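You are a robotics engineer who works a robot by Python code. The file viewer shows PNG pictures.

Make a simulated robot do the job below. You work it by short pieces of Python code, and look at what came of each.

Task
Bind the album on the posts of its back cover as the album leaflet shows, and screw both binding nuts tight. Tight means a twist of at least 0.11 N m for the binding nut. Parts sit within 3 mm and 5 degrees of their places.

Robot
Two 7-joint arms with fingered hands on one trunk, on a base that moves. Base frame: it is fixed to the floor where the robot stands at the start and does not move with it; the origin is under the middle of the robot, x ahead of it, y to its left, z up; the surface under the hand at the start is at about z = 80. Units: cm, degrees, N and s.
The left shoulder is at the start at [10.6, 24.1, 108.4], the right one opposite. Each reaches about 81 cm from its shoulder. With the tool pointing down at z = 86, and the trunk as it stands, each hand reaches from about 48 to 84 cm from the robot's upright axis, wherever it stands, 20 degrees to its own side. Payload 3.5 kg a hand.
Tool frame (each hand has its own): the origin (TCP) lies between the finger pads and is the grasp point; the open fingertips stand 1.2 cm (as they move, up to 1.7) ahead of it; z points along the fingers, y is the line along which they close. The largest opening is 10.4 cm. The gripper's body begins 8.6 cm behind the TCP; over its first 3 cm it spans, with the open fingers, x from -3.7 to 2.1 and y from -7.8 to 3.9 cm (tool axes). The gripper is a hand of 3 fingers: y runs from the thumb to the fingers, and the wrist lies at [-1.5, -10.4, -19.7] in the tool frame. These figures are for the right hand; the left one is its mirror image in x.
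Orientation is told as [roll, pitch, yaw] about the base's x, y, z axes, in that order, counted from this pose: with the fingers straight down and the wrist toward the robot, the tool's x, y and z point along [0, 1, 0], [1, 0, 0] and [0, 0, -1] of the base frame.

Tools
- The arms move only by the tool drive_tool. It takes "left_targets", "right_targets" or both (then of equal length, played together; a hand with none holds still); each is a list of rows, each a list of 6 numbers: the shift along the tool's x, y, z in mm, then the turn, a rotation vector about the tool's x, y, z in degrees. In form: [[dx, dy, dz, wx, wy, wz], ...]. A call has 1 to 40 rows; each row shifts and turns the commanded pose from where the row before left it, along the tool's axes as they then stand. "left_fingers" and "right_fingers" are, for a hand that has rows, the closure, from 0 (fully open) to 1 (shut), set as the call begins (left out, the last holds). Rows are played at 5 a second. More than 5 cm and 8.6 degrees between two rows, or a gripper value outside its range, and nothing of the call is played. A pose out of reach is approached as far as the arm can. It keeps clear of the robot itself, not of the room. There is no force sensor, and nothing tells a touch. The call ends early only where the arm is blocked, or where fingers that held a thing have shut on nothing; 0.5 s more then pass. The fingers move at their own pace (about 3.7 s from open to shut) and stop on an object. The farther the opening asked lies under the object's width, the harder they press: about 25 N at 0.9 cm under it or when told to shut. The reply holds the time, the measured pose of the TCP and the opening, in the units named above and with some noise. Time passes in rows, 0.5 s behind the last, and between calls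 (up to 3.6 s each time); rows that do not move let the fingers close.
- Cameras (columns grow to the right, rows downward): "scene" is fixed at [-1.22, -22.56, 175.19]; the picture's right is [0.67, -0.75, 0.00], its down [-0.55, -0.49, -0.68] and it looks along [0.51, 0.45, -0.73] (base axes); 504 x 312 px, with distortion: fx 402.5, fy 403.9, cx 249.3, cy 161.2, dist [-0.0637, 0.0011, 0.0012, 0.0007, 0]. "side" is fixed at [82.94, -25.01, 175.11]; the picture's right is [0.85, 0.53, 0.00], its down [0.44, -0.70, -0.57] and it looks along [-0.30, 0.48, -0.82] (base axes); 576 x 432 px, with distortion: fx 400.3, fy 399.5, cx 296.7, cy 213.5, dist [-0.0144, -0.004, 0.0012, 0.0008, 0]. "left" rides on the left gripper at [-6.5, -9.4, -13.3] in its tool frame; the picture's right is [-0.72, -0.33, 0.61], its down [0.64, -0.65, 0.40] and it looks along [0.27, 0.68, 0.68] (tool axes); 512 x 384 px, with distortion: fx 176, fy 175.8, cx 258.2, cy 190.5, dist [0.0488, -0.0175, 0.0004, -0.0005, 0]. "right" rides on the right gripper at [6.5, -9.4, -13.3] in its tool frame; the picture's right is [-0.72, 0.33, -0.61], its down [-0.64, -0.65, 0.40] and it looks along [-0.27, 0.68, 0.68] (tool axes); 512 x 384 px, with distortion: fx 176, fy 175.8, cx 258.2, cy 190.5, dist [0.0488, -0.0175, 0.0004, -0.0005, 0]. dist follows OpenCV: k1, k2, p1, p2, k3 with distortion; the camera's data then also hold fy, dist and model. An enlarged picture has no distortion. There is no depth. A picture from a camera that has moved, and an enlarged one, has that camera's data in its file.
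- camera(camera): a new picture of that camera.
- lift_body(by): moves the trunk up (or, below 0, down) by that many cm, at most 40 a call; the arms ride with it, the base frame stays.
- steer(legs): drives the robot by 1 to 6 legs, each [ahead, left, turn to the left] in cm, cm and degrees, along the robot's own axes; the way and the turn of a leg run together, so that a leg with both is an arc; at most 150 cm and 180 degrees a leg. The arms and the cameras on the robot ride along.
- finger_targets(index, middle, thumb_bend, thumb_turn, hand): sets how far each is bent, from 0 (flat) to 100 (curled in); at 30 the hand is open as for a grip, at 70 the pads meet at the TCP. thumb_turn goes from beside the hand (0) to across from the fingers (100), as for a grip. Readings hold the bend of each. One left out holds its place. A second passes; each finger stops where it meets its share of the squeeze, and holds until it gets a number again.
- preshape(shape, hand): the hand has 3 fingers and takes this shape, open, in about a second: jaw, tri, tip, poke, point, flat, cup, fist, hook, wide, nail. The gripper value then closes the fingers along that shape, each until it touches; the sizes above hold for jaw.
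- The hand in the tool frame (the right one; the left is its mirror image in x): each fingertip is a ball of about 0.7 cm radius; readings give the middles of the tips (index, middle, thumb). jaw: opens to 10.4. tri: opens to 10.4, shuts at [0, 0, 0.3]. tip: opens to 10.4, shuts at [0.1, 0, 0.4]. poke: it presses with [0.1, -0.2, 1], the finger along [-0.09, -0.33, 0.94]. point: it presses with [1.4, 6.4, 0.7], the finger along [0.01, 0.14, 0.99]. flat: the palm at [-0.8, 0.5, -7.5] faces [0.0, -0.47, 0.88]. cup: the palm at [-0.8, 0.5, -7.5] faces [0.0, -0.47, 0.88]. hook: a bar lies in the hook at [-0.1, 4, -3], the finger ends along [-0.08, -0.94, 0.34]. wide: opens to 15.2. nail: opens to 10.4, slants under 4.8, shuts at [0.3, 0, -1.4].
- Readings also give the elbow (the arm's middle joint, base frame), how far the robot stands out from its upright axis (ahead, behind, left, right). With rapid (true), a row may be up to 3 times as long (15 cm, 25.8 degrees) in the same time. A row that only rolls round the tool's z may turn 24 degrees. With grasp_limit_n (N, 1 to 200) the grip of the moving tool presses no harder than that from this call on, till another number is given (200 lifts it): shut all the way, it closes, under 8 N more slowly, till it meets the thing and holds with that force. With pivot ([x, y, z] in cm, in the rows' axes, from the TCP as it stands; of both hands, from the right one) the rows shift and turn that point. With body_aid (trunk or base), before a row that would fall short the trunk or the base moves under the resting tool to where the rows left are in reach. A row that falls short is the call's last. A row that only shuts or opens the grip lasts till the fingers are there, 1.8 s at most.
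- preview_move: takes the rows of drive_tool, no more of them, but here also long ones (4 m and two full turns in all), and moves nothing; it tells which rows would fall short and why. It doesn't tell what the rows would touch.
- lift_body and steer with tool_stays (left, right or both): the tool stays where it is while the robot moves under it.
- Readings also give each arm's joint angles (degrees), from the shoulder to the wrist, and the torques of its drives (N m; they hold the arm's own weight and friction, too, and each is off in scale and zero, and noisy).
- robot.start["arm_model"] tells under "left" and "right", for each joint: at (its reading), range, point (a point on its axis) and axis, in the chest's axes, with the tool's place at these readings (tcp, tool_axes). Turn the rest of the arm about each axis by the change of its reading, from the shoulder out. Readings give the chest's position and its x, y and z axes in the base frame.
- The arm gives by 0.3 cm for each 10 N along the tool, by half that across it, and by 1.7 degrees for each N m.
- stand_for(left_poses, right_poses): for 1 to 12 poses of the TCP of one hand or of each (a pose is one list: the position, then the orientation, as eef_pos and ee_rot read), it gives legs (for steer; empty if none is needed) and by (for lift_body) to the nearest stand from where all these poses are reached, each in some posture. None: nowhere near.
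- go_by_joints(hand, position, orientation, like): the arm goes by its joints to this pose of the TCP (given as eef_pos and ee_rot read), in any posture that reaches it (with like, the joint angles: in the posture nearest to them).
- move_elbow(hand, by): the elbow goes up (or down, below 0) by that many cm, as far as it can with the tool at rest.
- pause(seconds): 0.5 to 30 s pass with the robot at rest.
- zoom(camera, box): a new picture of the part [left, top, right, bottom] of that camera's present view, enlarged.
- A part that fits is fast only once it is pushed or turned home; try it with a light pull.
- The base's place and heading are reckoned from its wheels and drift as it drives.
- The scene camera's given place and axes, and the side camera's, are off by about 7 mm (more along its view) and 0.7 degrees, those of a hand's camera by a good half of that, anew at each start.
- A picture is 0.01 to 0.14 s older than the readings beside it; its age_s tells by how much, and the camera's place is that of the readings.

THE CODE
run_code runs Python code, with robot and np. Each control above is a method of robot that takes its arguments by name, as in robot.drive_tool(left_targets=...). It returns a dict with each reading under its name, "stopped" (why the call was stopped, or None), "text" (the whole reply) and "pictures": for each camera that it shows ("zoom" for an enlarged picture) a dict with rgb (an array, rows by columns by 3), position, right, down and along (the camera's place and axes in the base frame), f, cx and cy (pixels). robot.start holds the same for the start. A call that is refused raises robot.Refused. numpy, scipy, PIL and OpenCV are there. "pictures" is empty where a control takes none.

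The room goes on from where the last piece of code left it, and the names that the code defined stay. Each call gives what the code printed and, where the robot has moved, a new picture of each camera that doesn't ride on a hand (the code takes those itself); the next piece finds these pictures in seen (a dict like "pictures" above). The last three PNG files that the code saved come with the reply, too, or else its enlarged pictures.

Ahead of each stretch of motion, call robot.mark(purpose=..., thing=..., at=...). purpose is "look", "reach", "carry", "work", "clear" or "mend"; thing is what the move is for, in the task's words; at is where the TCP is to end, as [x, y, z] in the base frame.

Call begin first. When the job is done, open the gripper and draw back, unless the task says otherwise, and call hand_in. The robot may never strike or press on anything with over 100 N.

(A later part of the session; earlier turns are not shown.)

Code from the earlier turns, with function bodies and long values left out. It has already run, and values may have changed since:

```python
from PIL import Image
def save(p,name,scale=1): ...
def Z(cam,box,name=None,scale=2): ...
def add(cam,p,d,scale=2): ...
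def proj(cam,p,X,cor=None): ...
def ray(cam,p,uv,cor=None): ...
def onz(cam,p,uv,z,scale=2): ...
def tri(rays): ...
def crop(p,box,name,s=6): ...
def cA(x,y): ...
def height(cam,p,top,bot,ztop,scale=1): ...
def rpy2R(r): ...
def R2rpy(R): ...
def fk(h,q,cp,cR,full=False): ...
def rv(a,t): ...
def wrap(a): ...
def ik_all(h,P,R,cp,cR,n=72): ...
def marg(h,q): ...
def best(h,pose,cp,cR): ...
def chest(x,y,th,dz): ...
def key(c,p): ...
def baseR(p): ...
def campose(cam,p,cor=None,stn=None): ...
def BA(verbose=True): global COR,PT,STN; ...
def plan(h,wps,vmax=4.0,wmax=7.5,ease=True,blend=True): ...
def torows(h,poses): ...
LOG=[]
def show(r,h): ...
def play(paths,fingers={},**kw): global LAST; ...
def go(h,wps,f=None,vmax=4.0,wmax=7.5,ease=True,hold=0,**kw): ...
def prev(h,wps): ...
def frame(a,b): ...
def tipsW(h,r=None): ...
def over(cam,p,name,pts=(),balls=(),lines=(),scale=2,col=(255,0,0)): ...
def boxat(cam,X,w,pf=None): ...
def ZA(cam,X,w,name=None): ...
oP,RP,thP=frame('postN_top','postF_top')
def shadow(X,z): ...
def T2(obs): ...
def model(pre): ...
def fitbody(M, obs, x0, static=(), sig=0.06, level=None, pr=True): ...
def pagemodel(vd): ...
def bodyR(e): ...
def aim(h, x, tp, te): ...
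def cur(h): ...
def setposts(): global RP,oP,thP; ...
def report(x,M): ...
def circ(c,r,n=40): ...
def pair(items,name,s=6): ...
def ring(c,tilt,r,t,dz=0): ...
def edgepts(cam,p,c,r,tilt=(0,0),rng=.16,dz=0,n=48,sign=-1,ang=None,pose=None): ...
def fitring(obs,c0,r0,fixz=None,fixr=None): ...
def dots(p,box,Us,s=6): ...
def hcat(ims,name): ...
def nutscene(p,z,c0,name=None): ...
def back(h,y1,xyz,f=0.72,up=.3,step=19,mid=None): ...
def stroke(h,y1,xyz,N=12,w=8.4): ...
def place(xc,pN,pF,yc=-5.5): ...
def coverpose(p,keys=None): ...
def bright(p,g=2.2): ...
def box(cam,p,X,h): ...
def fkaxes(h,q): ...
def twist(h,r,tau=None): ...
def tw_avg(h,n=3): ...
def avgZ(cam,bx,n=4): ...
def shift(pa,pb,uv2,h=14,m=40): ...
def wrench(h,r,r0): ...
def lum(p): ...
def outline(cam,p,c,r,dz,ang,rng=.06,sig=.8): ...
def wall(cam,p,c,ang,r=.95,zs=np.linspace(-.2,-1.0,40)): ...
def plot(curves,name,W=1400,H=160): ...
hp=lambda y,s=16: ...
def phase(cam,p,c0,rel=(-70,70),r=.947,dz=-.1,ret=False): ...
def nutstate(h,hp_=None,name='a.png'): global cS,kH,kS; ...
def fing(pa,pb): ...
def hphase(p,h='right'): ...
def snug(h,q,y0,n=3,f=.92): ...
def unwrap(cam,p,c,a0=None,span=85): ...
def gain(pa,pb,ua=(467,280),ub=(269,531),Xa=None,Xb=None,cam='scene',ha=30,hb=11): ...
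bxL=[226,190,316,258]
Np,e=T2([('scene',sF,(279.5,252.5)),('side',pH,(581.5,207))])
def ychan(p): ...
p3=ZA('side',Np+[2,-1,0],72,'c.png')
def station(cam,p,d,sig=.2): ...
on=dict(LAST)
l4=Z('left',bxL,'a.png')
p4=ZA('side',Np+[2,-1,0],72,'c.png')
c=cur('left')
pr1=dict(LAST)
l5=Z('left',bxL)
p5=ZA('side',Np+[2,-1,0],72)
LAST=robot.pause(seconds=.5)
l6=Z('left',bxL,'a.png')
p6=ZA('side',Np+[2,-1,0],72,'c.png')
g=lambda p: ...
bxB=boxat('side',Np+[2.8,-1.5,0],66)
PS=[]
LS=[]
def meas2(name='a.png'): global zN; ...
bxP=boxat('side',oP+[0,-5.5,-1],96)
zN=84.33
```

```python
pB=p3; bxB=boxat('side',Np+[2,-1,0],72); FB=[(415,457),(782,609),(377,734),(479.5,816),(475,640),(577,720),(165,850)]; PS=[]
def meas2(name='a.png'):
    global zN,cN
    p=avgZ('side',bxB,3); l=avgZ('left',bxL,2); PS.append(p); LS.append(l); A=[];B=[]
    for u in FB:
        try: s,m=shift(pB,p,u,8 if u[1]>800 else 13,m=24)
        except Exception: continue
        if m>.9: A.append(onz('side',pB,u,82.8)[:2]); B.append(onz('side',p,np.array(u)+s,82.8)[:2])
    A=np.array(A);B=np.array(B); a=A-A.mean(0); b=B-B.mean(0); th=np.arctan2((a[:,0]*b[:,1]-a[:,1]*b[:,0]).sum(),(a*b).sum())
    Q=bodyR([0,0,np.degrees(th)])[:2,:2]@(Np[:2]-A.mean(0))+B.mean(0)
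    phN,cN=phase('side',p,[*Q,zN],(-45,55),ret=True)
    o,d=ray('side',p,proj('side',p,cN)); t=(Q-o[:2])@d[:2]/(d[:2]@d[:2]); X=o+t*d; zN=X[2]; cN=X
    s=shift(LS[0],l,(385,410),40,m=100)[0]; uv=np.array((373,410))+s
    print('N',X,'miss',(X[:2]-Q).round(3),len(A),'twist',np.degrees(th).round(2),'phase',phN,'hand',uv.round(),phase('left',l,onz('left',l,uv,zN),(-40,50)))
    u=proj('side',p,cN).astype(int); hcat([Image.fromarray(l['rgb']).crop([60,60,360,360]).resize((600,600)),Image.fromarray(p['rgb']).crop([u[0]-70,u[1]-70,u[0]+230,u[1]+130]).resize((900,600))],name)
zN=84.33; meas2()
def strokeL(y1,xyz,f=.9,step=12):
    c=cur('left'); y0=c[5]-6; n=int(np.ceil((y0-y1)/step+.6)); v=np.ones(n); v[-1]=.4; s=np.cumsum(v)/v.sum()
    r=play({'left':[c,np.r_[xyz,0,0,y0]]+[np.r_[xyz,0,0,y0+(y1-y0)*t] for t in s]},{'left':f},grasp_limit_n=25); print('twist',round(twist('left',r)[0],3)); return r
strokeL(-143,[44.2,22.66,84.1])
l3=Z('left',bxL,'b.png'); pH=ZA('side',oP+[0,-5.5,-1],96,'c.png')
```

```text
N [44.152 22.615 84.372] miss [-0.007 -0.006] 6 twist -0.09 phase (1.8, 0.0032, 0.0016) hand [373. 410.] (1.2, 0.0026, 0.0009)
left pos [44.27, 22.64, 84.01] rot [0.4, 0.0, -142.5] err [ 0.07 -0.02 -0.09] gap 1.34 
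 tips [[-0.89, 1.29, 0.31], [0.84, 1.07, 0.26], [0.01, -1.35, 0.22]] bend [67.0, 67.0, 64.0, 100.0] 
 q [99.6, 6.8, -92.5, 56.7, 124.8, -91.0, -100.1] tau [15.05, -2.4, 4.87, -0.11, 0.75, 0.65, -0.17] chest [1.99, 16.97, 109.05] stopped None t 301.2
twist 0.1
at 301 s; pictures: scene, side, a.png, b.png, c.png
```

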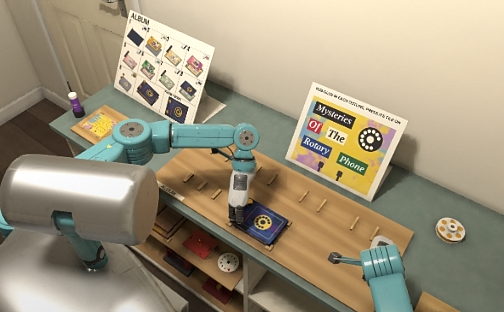

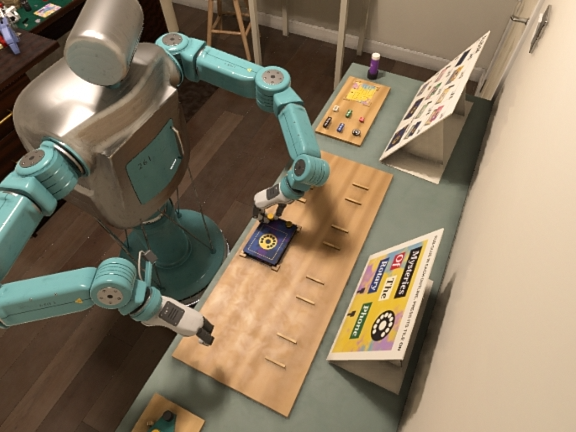

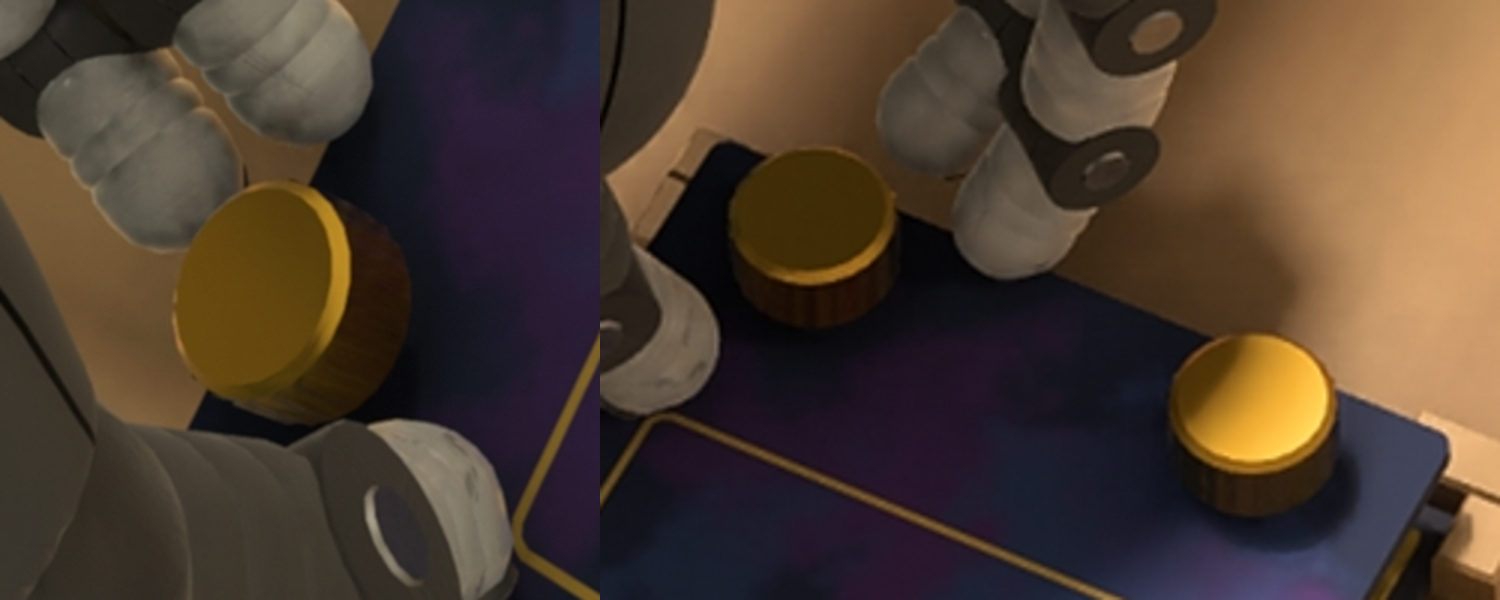

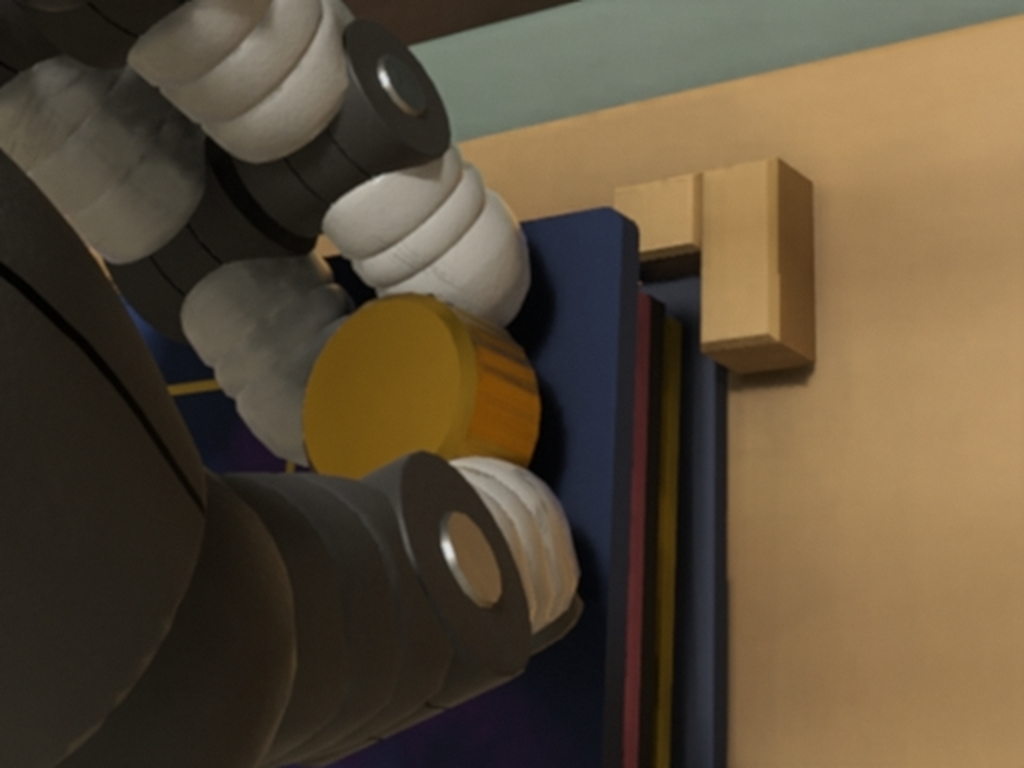

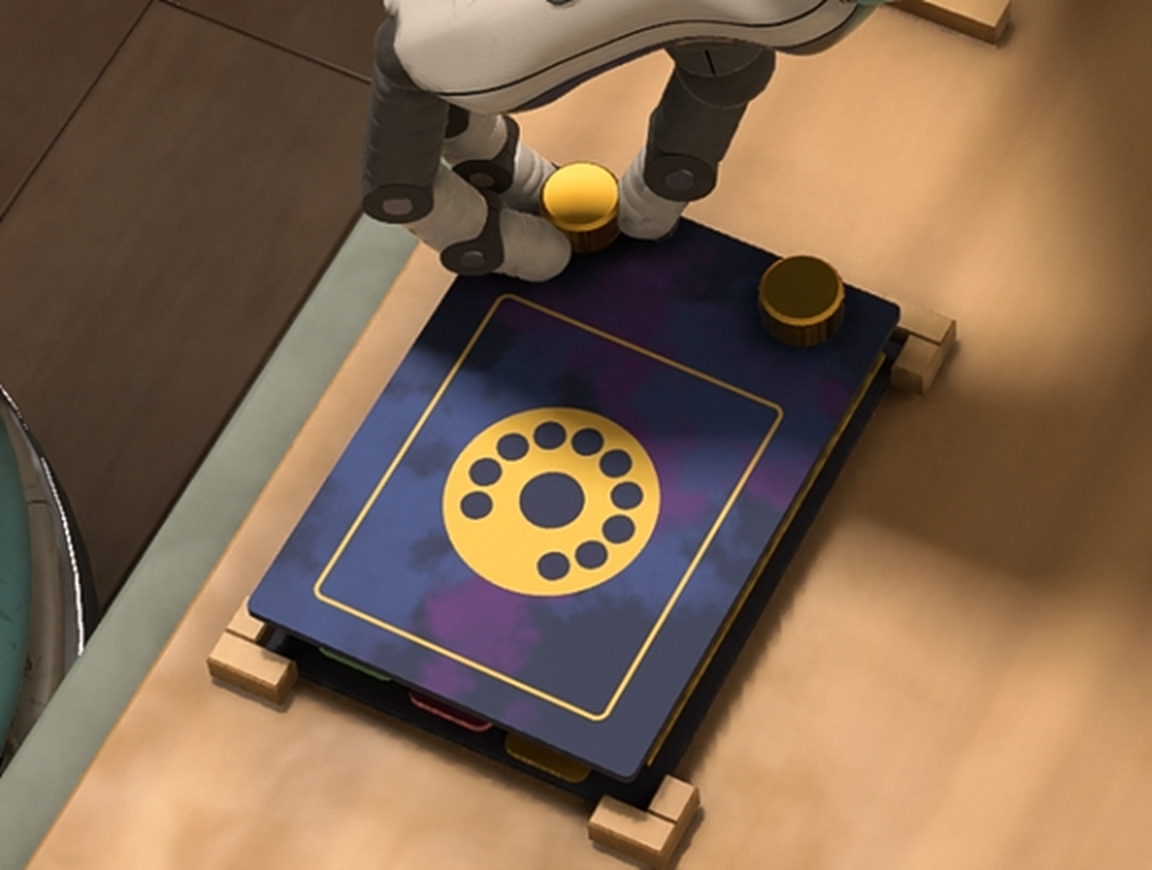

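```python
back('left',65,[44.22,22.70,84.17],mid=(44.2,22.68),up=.3,step=21); meas2()
strokeL(-143,[44.2,22.66,84.1])
l3=Z('left',bxL); pH=ZA('side',oP+[0,-5.5,-1],96,'c.png')
```

```text
left pos [44.11, 22.69, 84.04] rot [0.0, 0.3, 65.2] err [-0.11 -0.01 -0.13] gap 2.8 
 tips [[-0.97, 2.19, 0.51], [0.9, 2.18, 0.42], [-0.03, -2.22, 0.27]] bend [59.0, 58.0, 60.0, 100.0] 
 q [104.4, -1.6, -99.0, 86.6, 70.6, -111.8, 144.7] tau [13.39, -0.73, 3.92, 0.04, -0.31, -0.42, -0.05] chest [2.05, 17.01, 108.9] stopped None t 305.4
N [44.144 22.607 84.316] miss [-0.021 -0.017] 6 twist -0.07 phase (11.1, 0.0015, 0.0012) hand [385. 410.] (10.1, 0.0033, 0.0007)
left pos [44.18, 22.78, 84.04] rot [0.1, 0.2, -142.5] err [-0.02  0.12 -0.06] gap 1.14 
 tips [[-0.86, 1.22, 0.42], [0.9, 1.33, 0.3], [0.0, -1.4, 0.28]] bend [66.0, 66.0, 66.0, 100.0] 
 q [100.3, 6.8, -93.1, 56.8, 125.1, -91.0, -99.9] tau [14.61, -3.06, 3.86, 0.59, 0.83, 0.67, -0.11] chest [2.05, 17.06, 108.87] stopped None t 310.3
twist 0.033
at 310 s; pictures: scene, side, a.png, c.png
```

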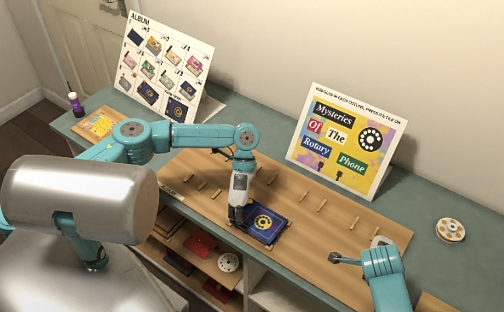

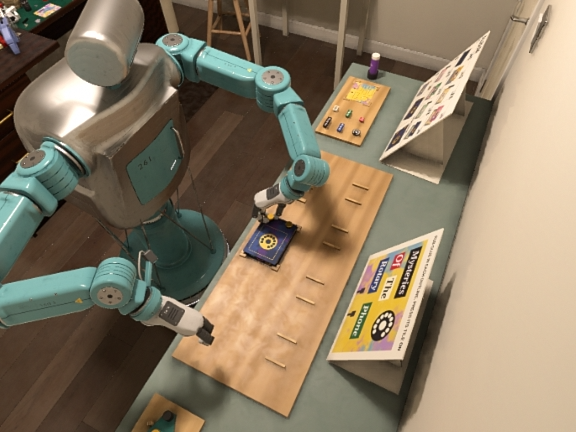

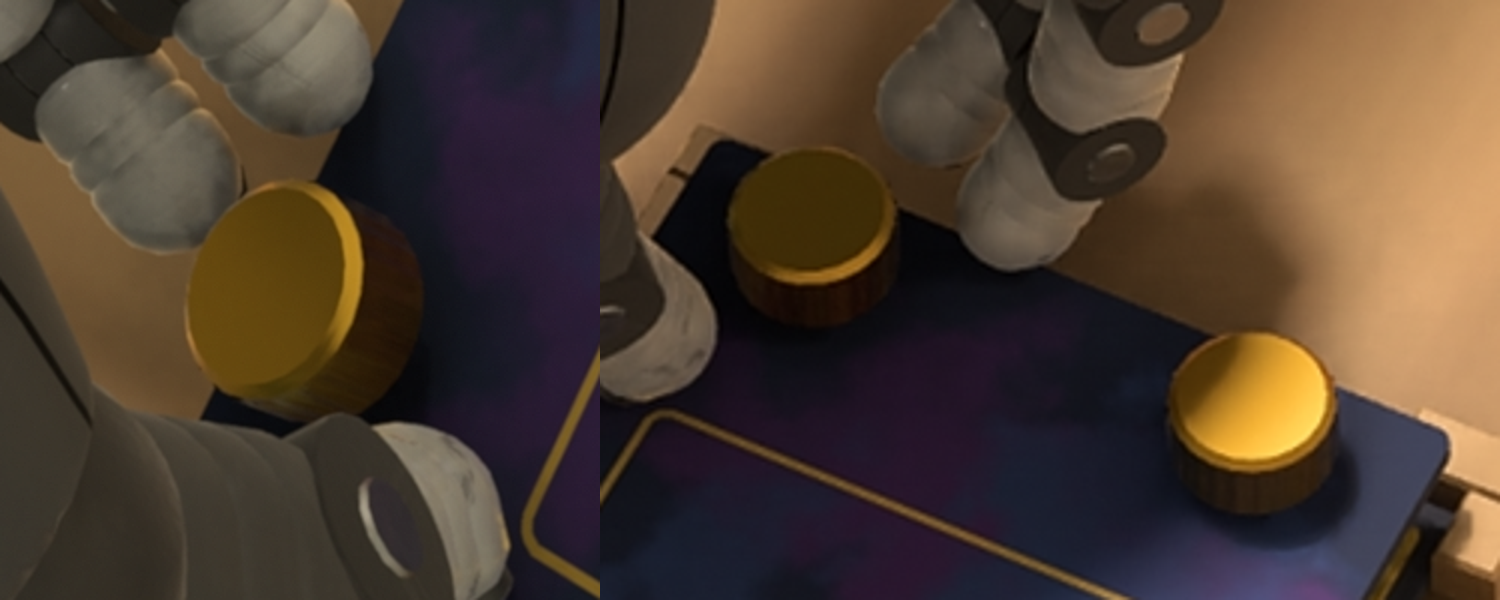

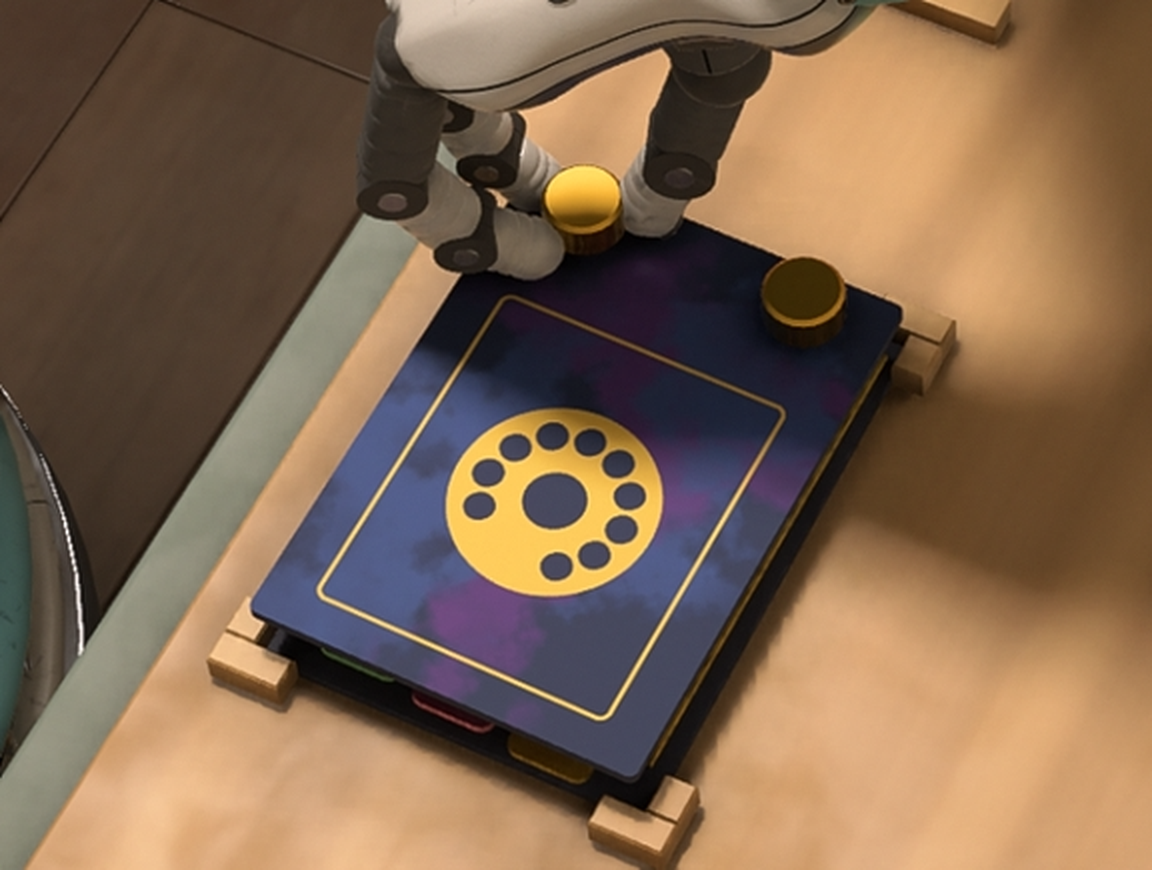

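```python
for i in range(2):
    back('left',65,[44.22,22.70,84.15],mid=(44.2,22.68),up=.3,step=21); meas2()
    assert np.linalg.norm(cN[:2]-[44.15,22.62])<.15 and zN>84.15
    strokeL(-143,[44.2,22.66,84.1])
l3=Z('left',bxL); pH=ZA('side',oP+[0,-5.5,-1],96,'c.png')
```

```text
left pos [44.07, 22.64, 84.18] rot [0.0, 0.2, 65.4] err [-0.15 -0.06  0.03] gap 3.03 
 tips [[-0.91, 2.26, 0.42], [0.88, 2.05, 0.44], [-0.05, -2.29, 0.25]] bend [59.0, 59.0, 58.0, 100.0] 
 q [106.0, -2.0, -101.0, 86.4, 72.8, -110.0, 145.6] tau [12.75, -1.03, 4.19, -0.62, -0.32, -0.57, -0.02] chest [2.04, 17.02, 108.95] stopped None t 314.5
N [44.171 22.618 84.263] miss [-0.024 -0.02 ] 6 twist 0.08 phase (0.7, 0.0031, 0.0013) hand [391. 406.] (14.7, 0.0026, 0.001)
left pos [44.14, 22.73, 84.05] rot [0.2, 0.1, -142.7] err [-0.06  0.07 -0.05] gap 1.35 
 tips [[-0.99, 1.32, 0.28], [0.86, 1.11, 0.33], [-0.07, -1.23, 0.21]] bend [66.0, 67.0, 65.0, 100.0] 
 q [100.1, 6.7, -92.8, 56.6, 125.0, -91.3, -100.1] tau [14.93, -3.01, 4.93, 1.26, 1.37, 0.38, -0.03] chest [2.08, 17.06, 108.87] stopped None t 319.8
twist 0.022
left pos [44.1, 22.69, 84.11] rot [-0.1, 0.3, 65.4] err [-0.12 -0.01 -0.04] gap 2.95 
 tips [[-0.94, 2.12, 0.44], [0.92, 2.13, 0.41], [0.07, -2.22, 0.31]] bend [59.0, 59.0, 58.0, 100.0] 
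 q [105.4, -1.9, -100.4, 86.6, 71.9, -110.7, 145.5] tau [12.38, -1.0, 4.16, -0.47, -0.18, -0.46, 0.01] chest [2.04, 17.01, 108.89] stopped None t 323.7
N [44.114 22.596 84.245] miss [-0.037 -0.03 ] 5 twist 0.57 phase (14.1, 0.0029, 0.0008) hand [386. 412.] (12.9, 0.0025, 0.0005)
left pos [44.3, 22.6, 84.09] rot [0.2, -0.3, -142.6] err [ 0.1  -0.06 -0.01] gap 1.19 
 tips [[-0.88, 1.25, 0.38], [0.96, 1.01, 0.44], [-0.06, -1.59, 0.27]] bend [66.0, 68.0, 64.0, 100.0] 
 q [99.5, 6.3, -92.3, 55.7, 124.8, -91.6, -100.3] tau [14.77, -1.62, 3.32, 0.37, 0.46, 0.02, -0.01] chest [2.0, 17.04, 109.05] stopped None t 329.1
twist 0.027
at 329 s; pictures: scene, side, a.png, c.png
```

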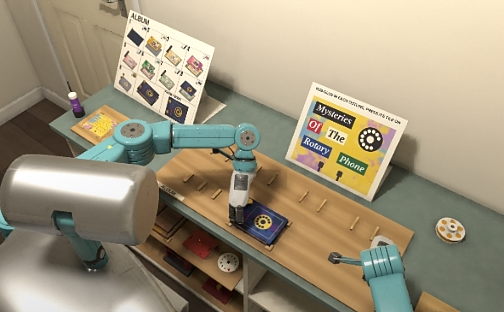

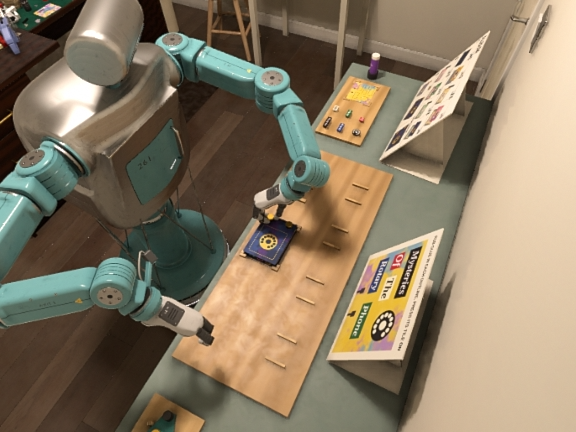

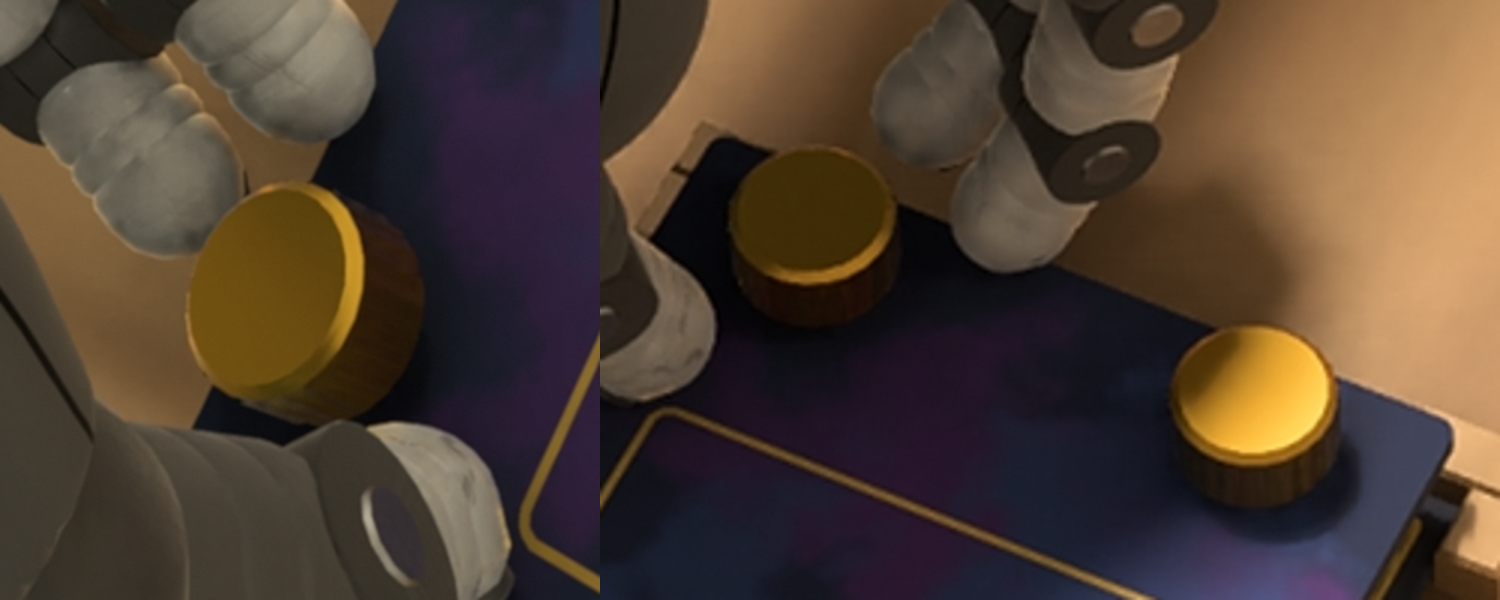

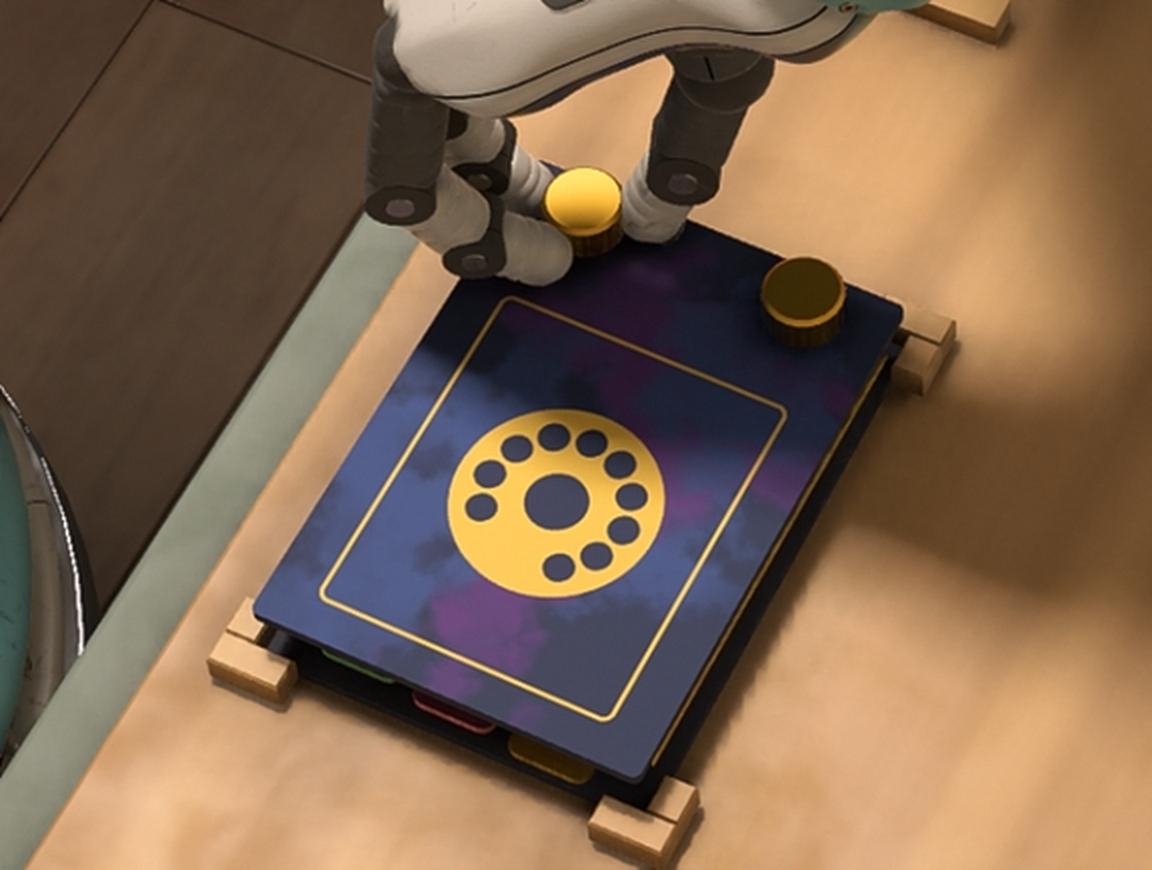

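```python
print(cur('left'), cur('right'))
print(LAST['text'][:1500])
```

```text
[  44.2    22.66   84.1     0.      0.   -143.  ] [ 50. -14.  91.   0.   0.  10.]
clock: 329.1
left_eef_pos: [44.3, 22.6, 84.09]
left_ee_rot: [0.2, -0.3, -142.6]
left_finger_gap: 1.19
left_shape: tri
left_bend: [66.0, 68.0, 64.0, 100.0]
left_fingertips: [[-0.88, 1.25, 0.38], [0.96, 1.01, 0.44], [-0.06, -1.59, 0.27]]
left_joint angles: [99.5, 6.3, -92.3, 55.7, 124.8, -91.6, -100.3]
left_joint torques: [14.77, -1.62, 3.32, 0.37, 0.46, 0.02, -0.01]
left_elbow: [31.12, 44.78, 106.11]
right_eef_pos: [50.02, -14.02, 91.1]
right_ee_rot: [0.1, 0.0, 9.9]
right_finger_gap: 2.8
right_shape: tri
right_bend: [59.0, 59.0, 59.0, 100.0]
right_fingertips: [[0.83, 2.21, 0.43], [-0.91, 2.09, 0.4], [-0.04, -2.31, 0.26]]
right_joint angles: [115.0, 79.2, -97.9, 117.2, 70.9, -61.6, 39.6]
right_joint torques: [9.1, -2.07, 6.47, -0.25, -0.27, 0.62, -0.11]
right_elbow: [17.83, -34.69, 109.86]
left joints allow a turn about the tool's z of: [70.0, -80.0]
trunk travel left (down, up): [-18.3, 57.1]
robot x, y, heading: [-6.47, 15.85, 6.4]
stands out: [67.0, 24.0, 31.1, 59.7]
chest position: [2.0, 17.04, 109.05]
chest axes: [[0.9654, 0.105, -0.2388], [-0.1081, 0.9941, -0.0001], [0.2374, 0.0259, 0.9711]]
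at 329 s; pictures: none, as the robot has not moved
```

```python
robot.mark(purpose='work',thing='binding nut',at=[44.2,22.66,84.1])
back('left',65,[44.22,22.70,84.15],mid=(44.2,22.68),up=.3,step=21); meas2()
```

```text
left pos [44.27, 22.59, 84.13] rot [-0.1, 0.1, 65.4] err [ 0.05 -0.11 -0.02] gap 3.06 
 tips [[-1.0, 2.16, 0.42], [0.96, 2.22, 0.42], [-0.09, -2.22, 0.29]] bend [59.0, 59.0, 59.0, 100.0] 
 q [103.9, -1.8, -98.5, 86.3, 69.9, -112.4, 144.7] tau [12.74, -1.12, 4.15, -0.47, -0.21, -0.56, 0.02] chest [2.09, 17.03, 108.77] stopped None t 333.1
N [44.197 22.597 84.202] miss [-0.028 -0.023] 5 twist 0.33 phase (12.0, 0.0021, 0.0012) hand [387. 410.] (11.2, 0.0032, 0.0008)
at 333 s; pictures: scene, side, a.png
```

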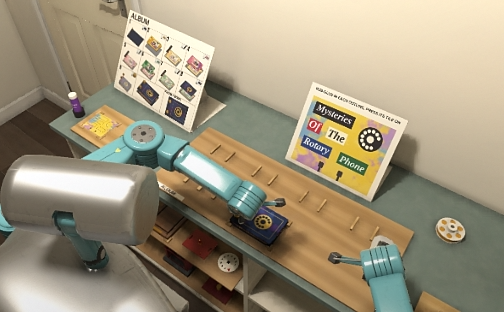

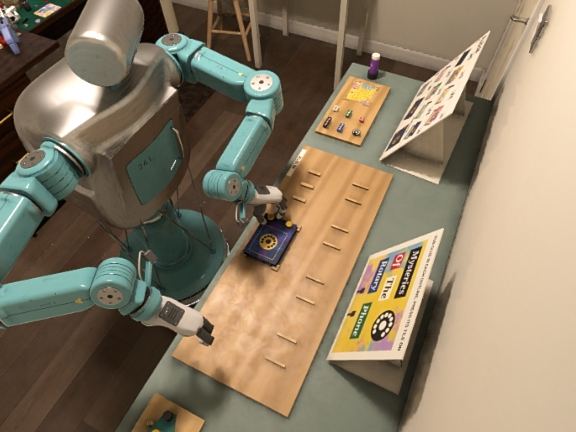

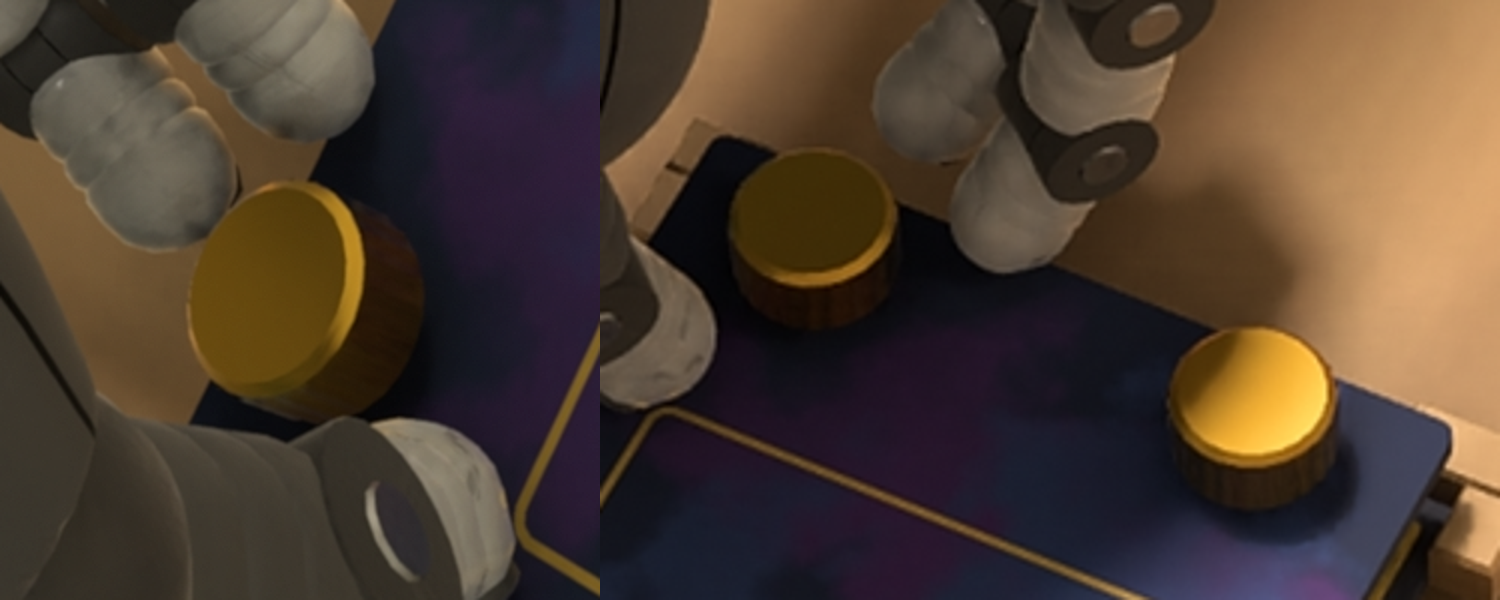

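```python
r=strokeL(-143,[44.2,22.66,84.1])
```

```text
left pos [44.14, 22.58, 84.05] rot [0.0, -0.3, -142.6] err [-0.06 -0.08 -0.05] gap 1.17 
 tips [[-0.94, 1.15, 0.34], [0.85, 1.2, 0.32], [0.05, -1.59, 0.29]] bend [66.0, 66.0, 65.0, 100.0] 
 q [99.6, 6.5, -92.0, 56.2, 124.7, -91.8, -99.7] tau [14.99, -2.75, 3.97, 0.74, 1.0, -0.01, 0.01] chest [2.09, 17.05, 108.78] stopped None t 338.5
twist 0.036
at 338 s; pictures: scene, side
```

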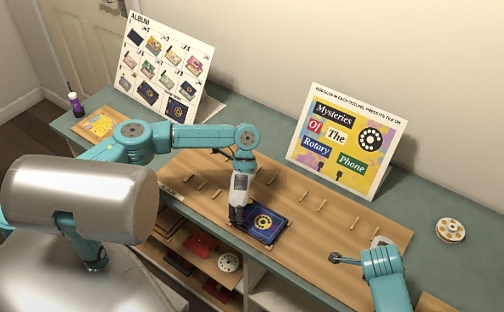

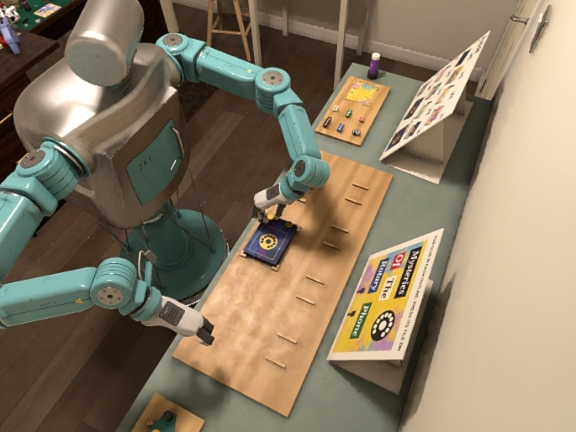

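```python
back('left',65,[44.22,22.70,84.12],mid=(44.2,22.68),up=.3,step=21); meas2()
```

```text
left pos [44.02, 22.65, 83.97] rot [0.1, 0.1, 65.3] err [-0.2  -0.05 -0.15] gap 3.07 
 tips [[-0.85, 2.07, 0.46], [0.9, 2.1, 0.45], [0.0, -2.28, 0.29]] bend [59.0, 59.0, 57.0, 100.0] 
 q [104.4, -1.7, -99.5, 86.4, 70.7, -111.4, 144.8] tau [12.24, -1.12, 3.61, -0.25, -0.31, -0.39, -0.04] chest [2.09, 16.94, 108.88] stopped None t 343.0
N [44.102 22.602 84.139] miss [-0.045 -0.037] 5 twist 0.62 phase (4.9, 0.0024, 0.001) hand [392. 419.] (5.8, 0.0027, 0.0007)
at 343 s; pictures: scene, side, a.png
```

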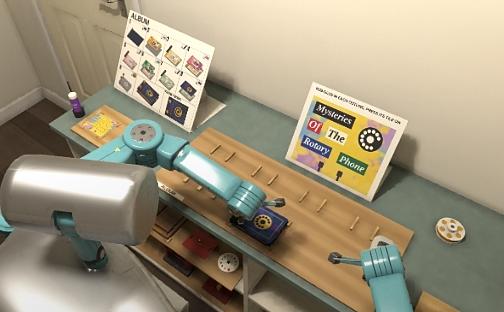

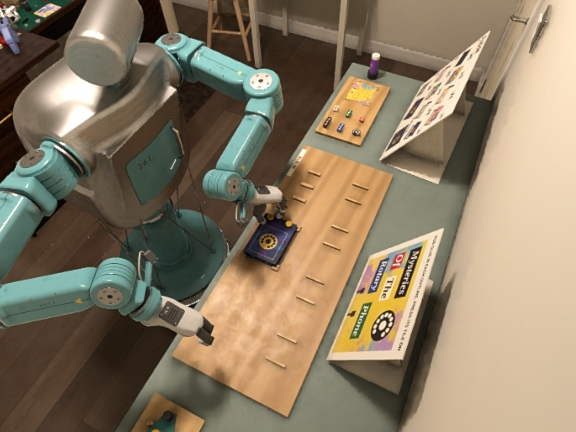

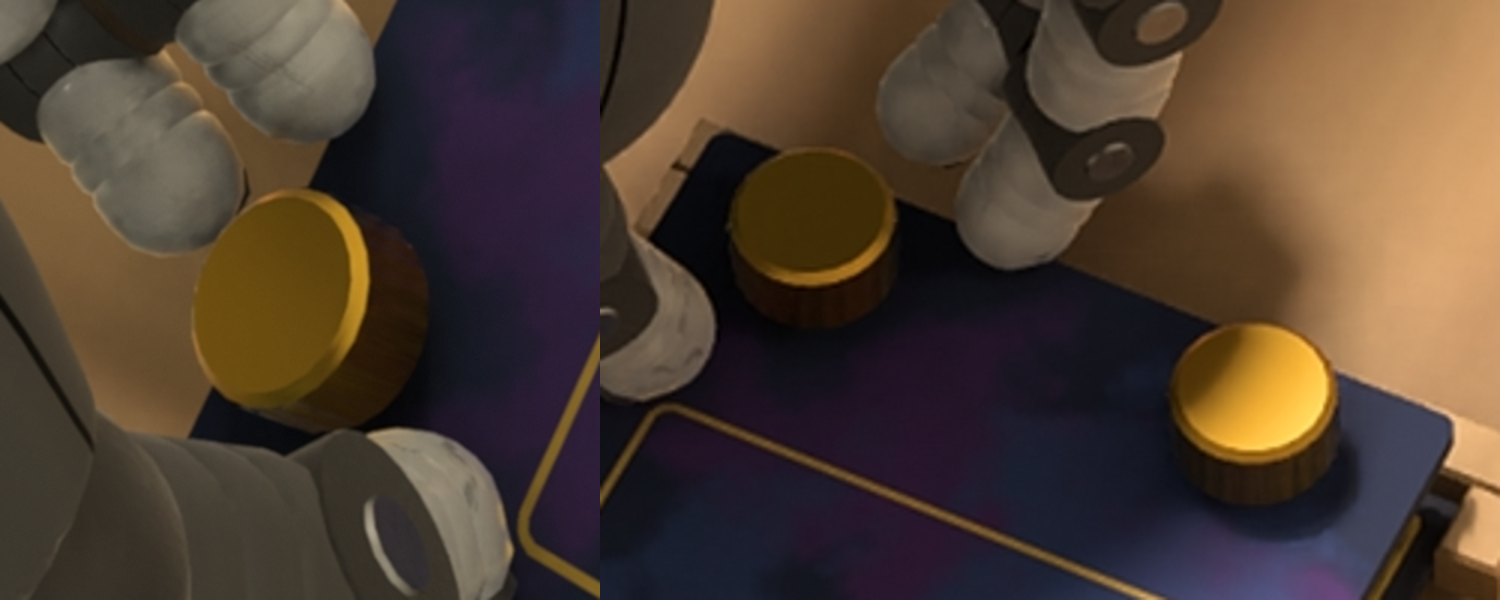

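```python
r=strokeL(-143,[44.17,22.66,84.08]); ZA('side',oP+[0,-5.5,-1],96,'c.png')
```

```text
left pos [44.02, 22.63, 83.97] rot [0.2, -0.1, -142.5] err [-0.15 -0.03 -0.11] gap 1.18 
 tips [[-0.92, 1.23, 0.38], [0.86, 1.09, 0.35], [-0.01, -1.49, 0.26]] bend [67.0, 67.0, 65.0, 100.0] 
 q [100.0, 6.7, -93.3, 56.7, 125.6, -90.7, -100.1] tau [14.54, -2.7, 3.89, 0.88, 0.9, 0.04, -0.04] chest [2.09, 16.97, 108.89] stopped None t 348.3
twist 0.077
at 348 s; pictures: scene, side, c.png
```

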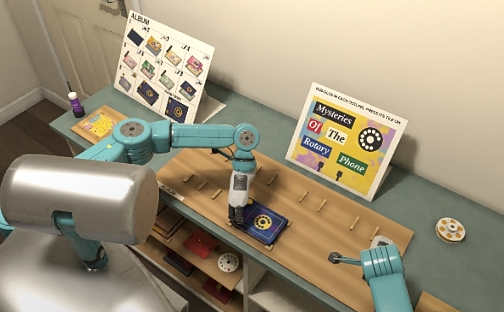

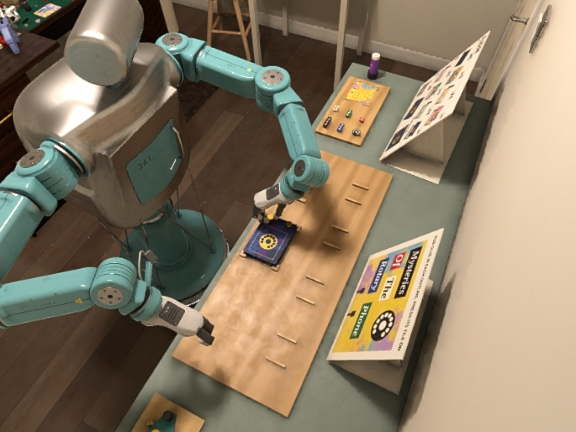

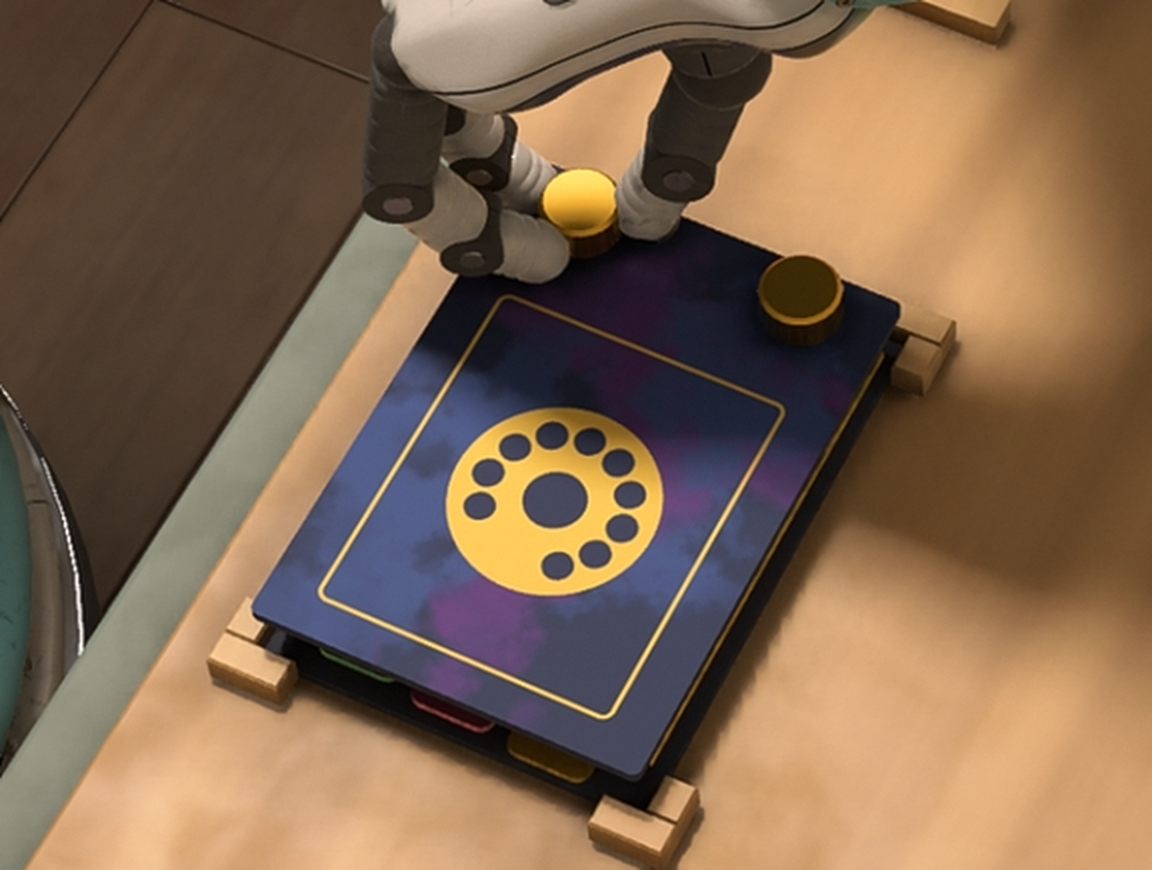

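```python
back('left',65,[44.2,22.70,84.12],mid=(44.18,22.68),up=.3,step=21); meas2()
print([ (round(twist('left',r)[0],3), round(p[5])) for h,p,r in LOG[-16:] if h=='left'])
```

```text
left pos [44.16, 22.73, 84.09] rot [0.0, 0.2, 65.2] err [-0.04  0.03 -0.03] gap 3.11 
 tips [[-0.89, 2.12, 0.34], [0.83, 2.23, 0.43], [0.01, -2.28, 0.31]] bend [59.0, 59.0, 58.0, 100.0] 
 q [105.4, -1.6, -100.2, 86.9, 71.8, -110.8, 145.3] tau [12.95, -1.16, 4.21, -0.64, -0.25, -0.5, -0.06] chest [2.07, 17.05, 108.8] stopped None t 352.3
N [44.105 22.595 84.105] miss [-0.031 -0.026] 5 twist 0.59 phase (5.0, 0.0024, 0.0012) hand [406. 419.] (4.5, 0.0032, 0.0006)
[(0.055, 65), (0.012, 65), (0.107, -143), (0.025, 65), (0.1, -143), (0.106, 65), (0.033, -143), (0.067, 65), (0.022, -143), (0.007, 65), (0.027, -143), (-0.004, 65), (0.036, -143), (0.095, 65), (0.077, -143), (0.103, 65)]
at 352 s; pictures: scene, side, a.png
```

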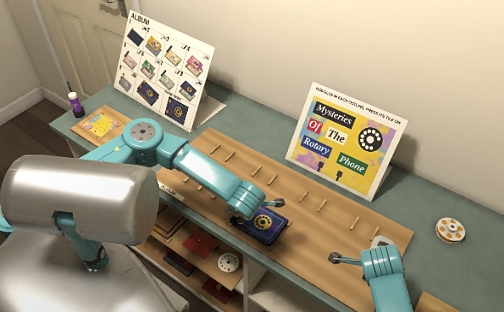

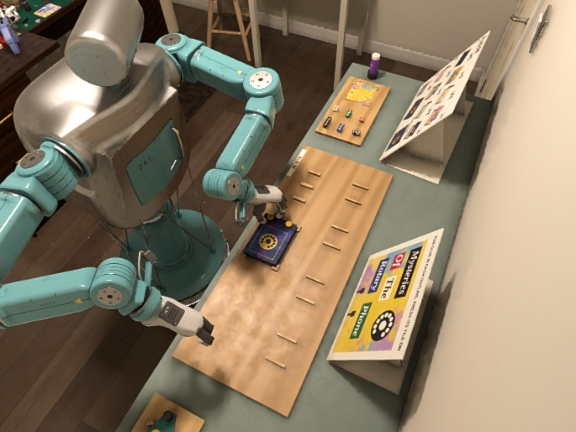

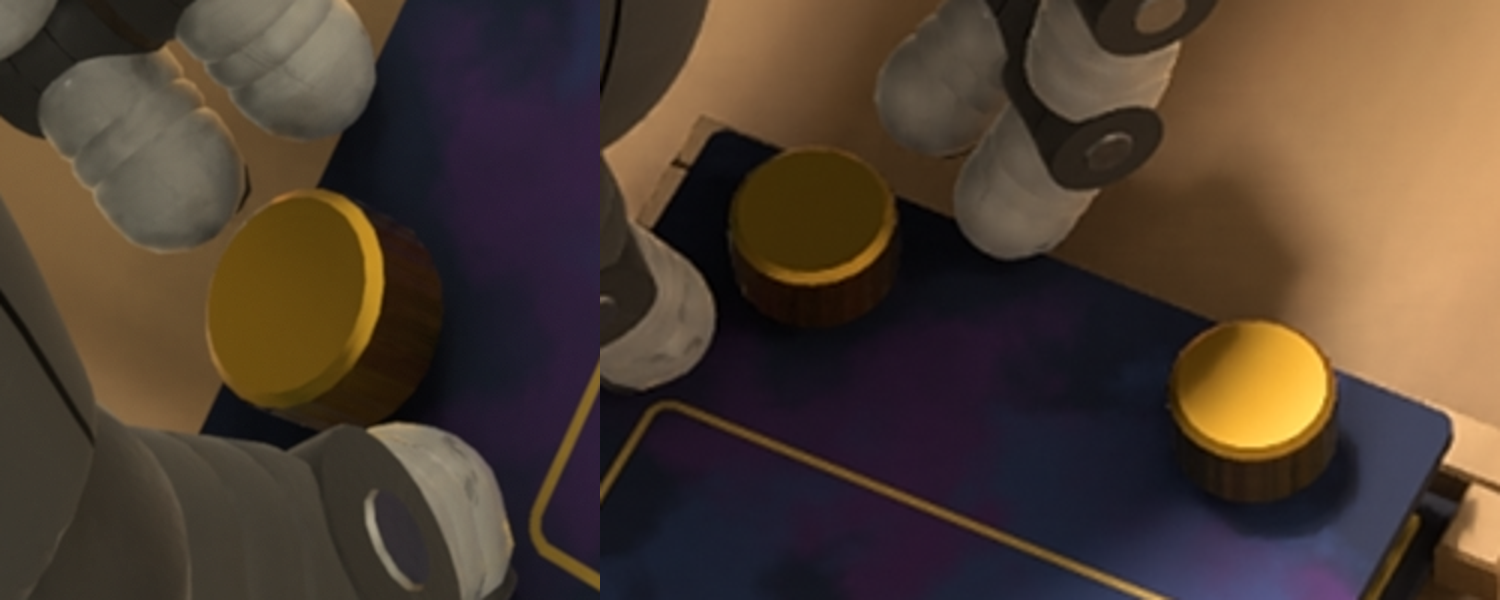

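```python
q=[44.17,22.66,84.06,0,0]
r0=LAST
r=play({'left':[cur('left')]+[q+[y] for y in (59,35.1,11.2,-12.7,-33,-37.5)]},{'left':.945},grasp_limit_n=25)
print('twist',twist('left',r)[0])
ts=[]
for i in range(6):
    rr=robot.camera(camera='left'); ts.append(twist('left',rr)[0]) if 'left_joint torques' in rr else None
print(np.round(ts,3), rr.get('clock'))
ZA('side',oP+[0,-5.5,-1],96,'c.png')
```

```text
left pos [44.04, 22.82, 84.01] rot [-0.1, -0.1, -37.7] err [-0.13  0.16 -0.05] gap 1.34 
 tips [[-0.79, 1.21, 0.29], [0.94, 1.08, 0.16], [0.02, -1.31, 0.16]] bend [68.0, 68.0, 64.0, 100.0] 
 q [115.4, 26.6, -112.7, 112.0, 60.8, -44.4, 57.3] tau [13.48, -2.05, 6.18, -1.39, -0.48, 1.21, 0.05] chest [2.05, 17.05, 108.92] stopped None t 354.8
twist 0.1525305641413741
[] None
at 355 s; pictures: scene, side, c.png
```

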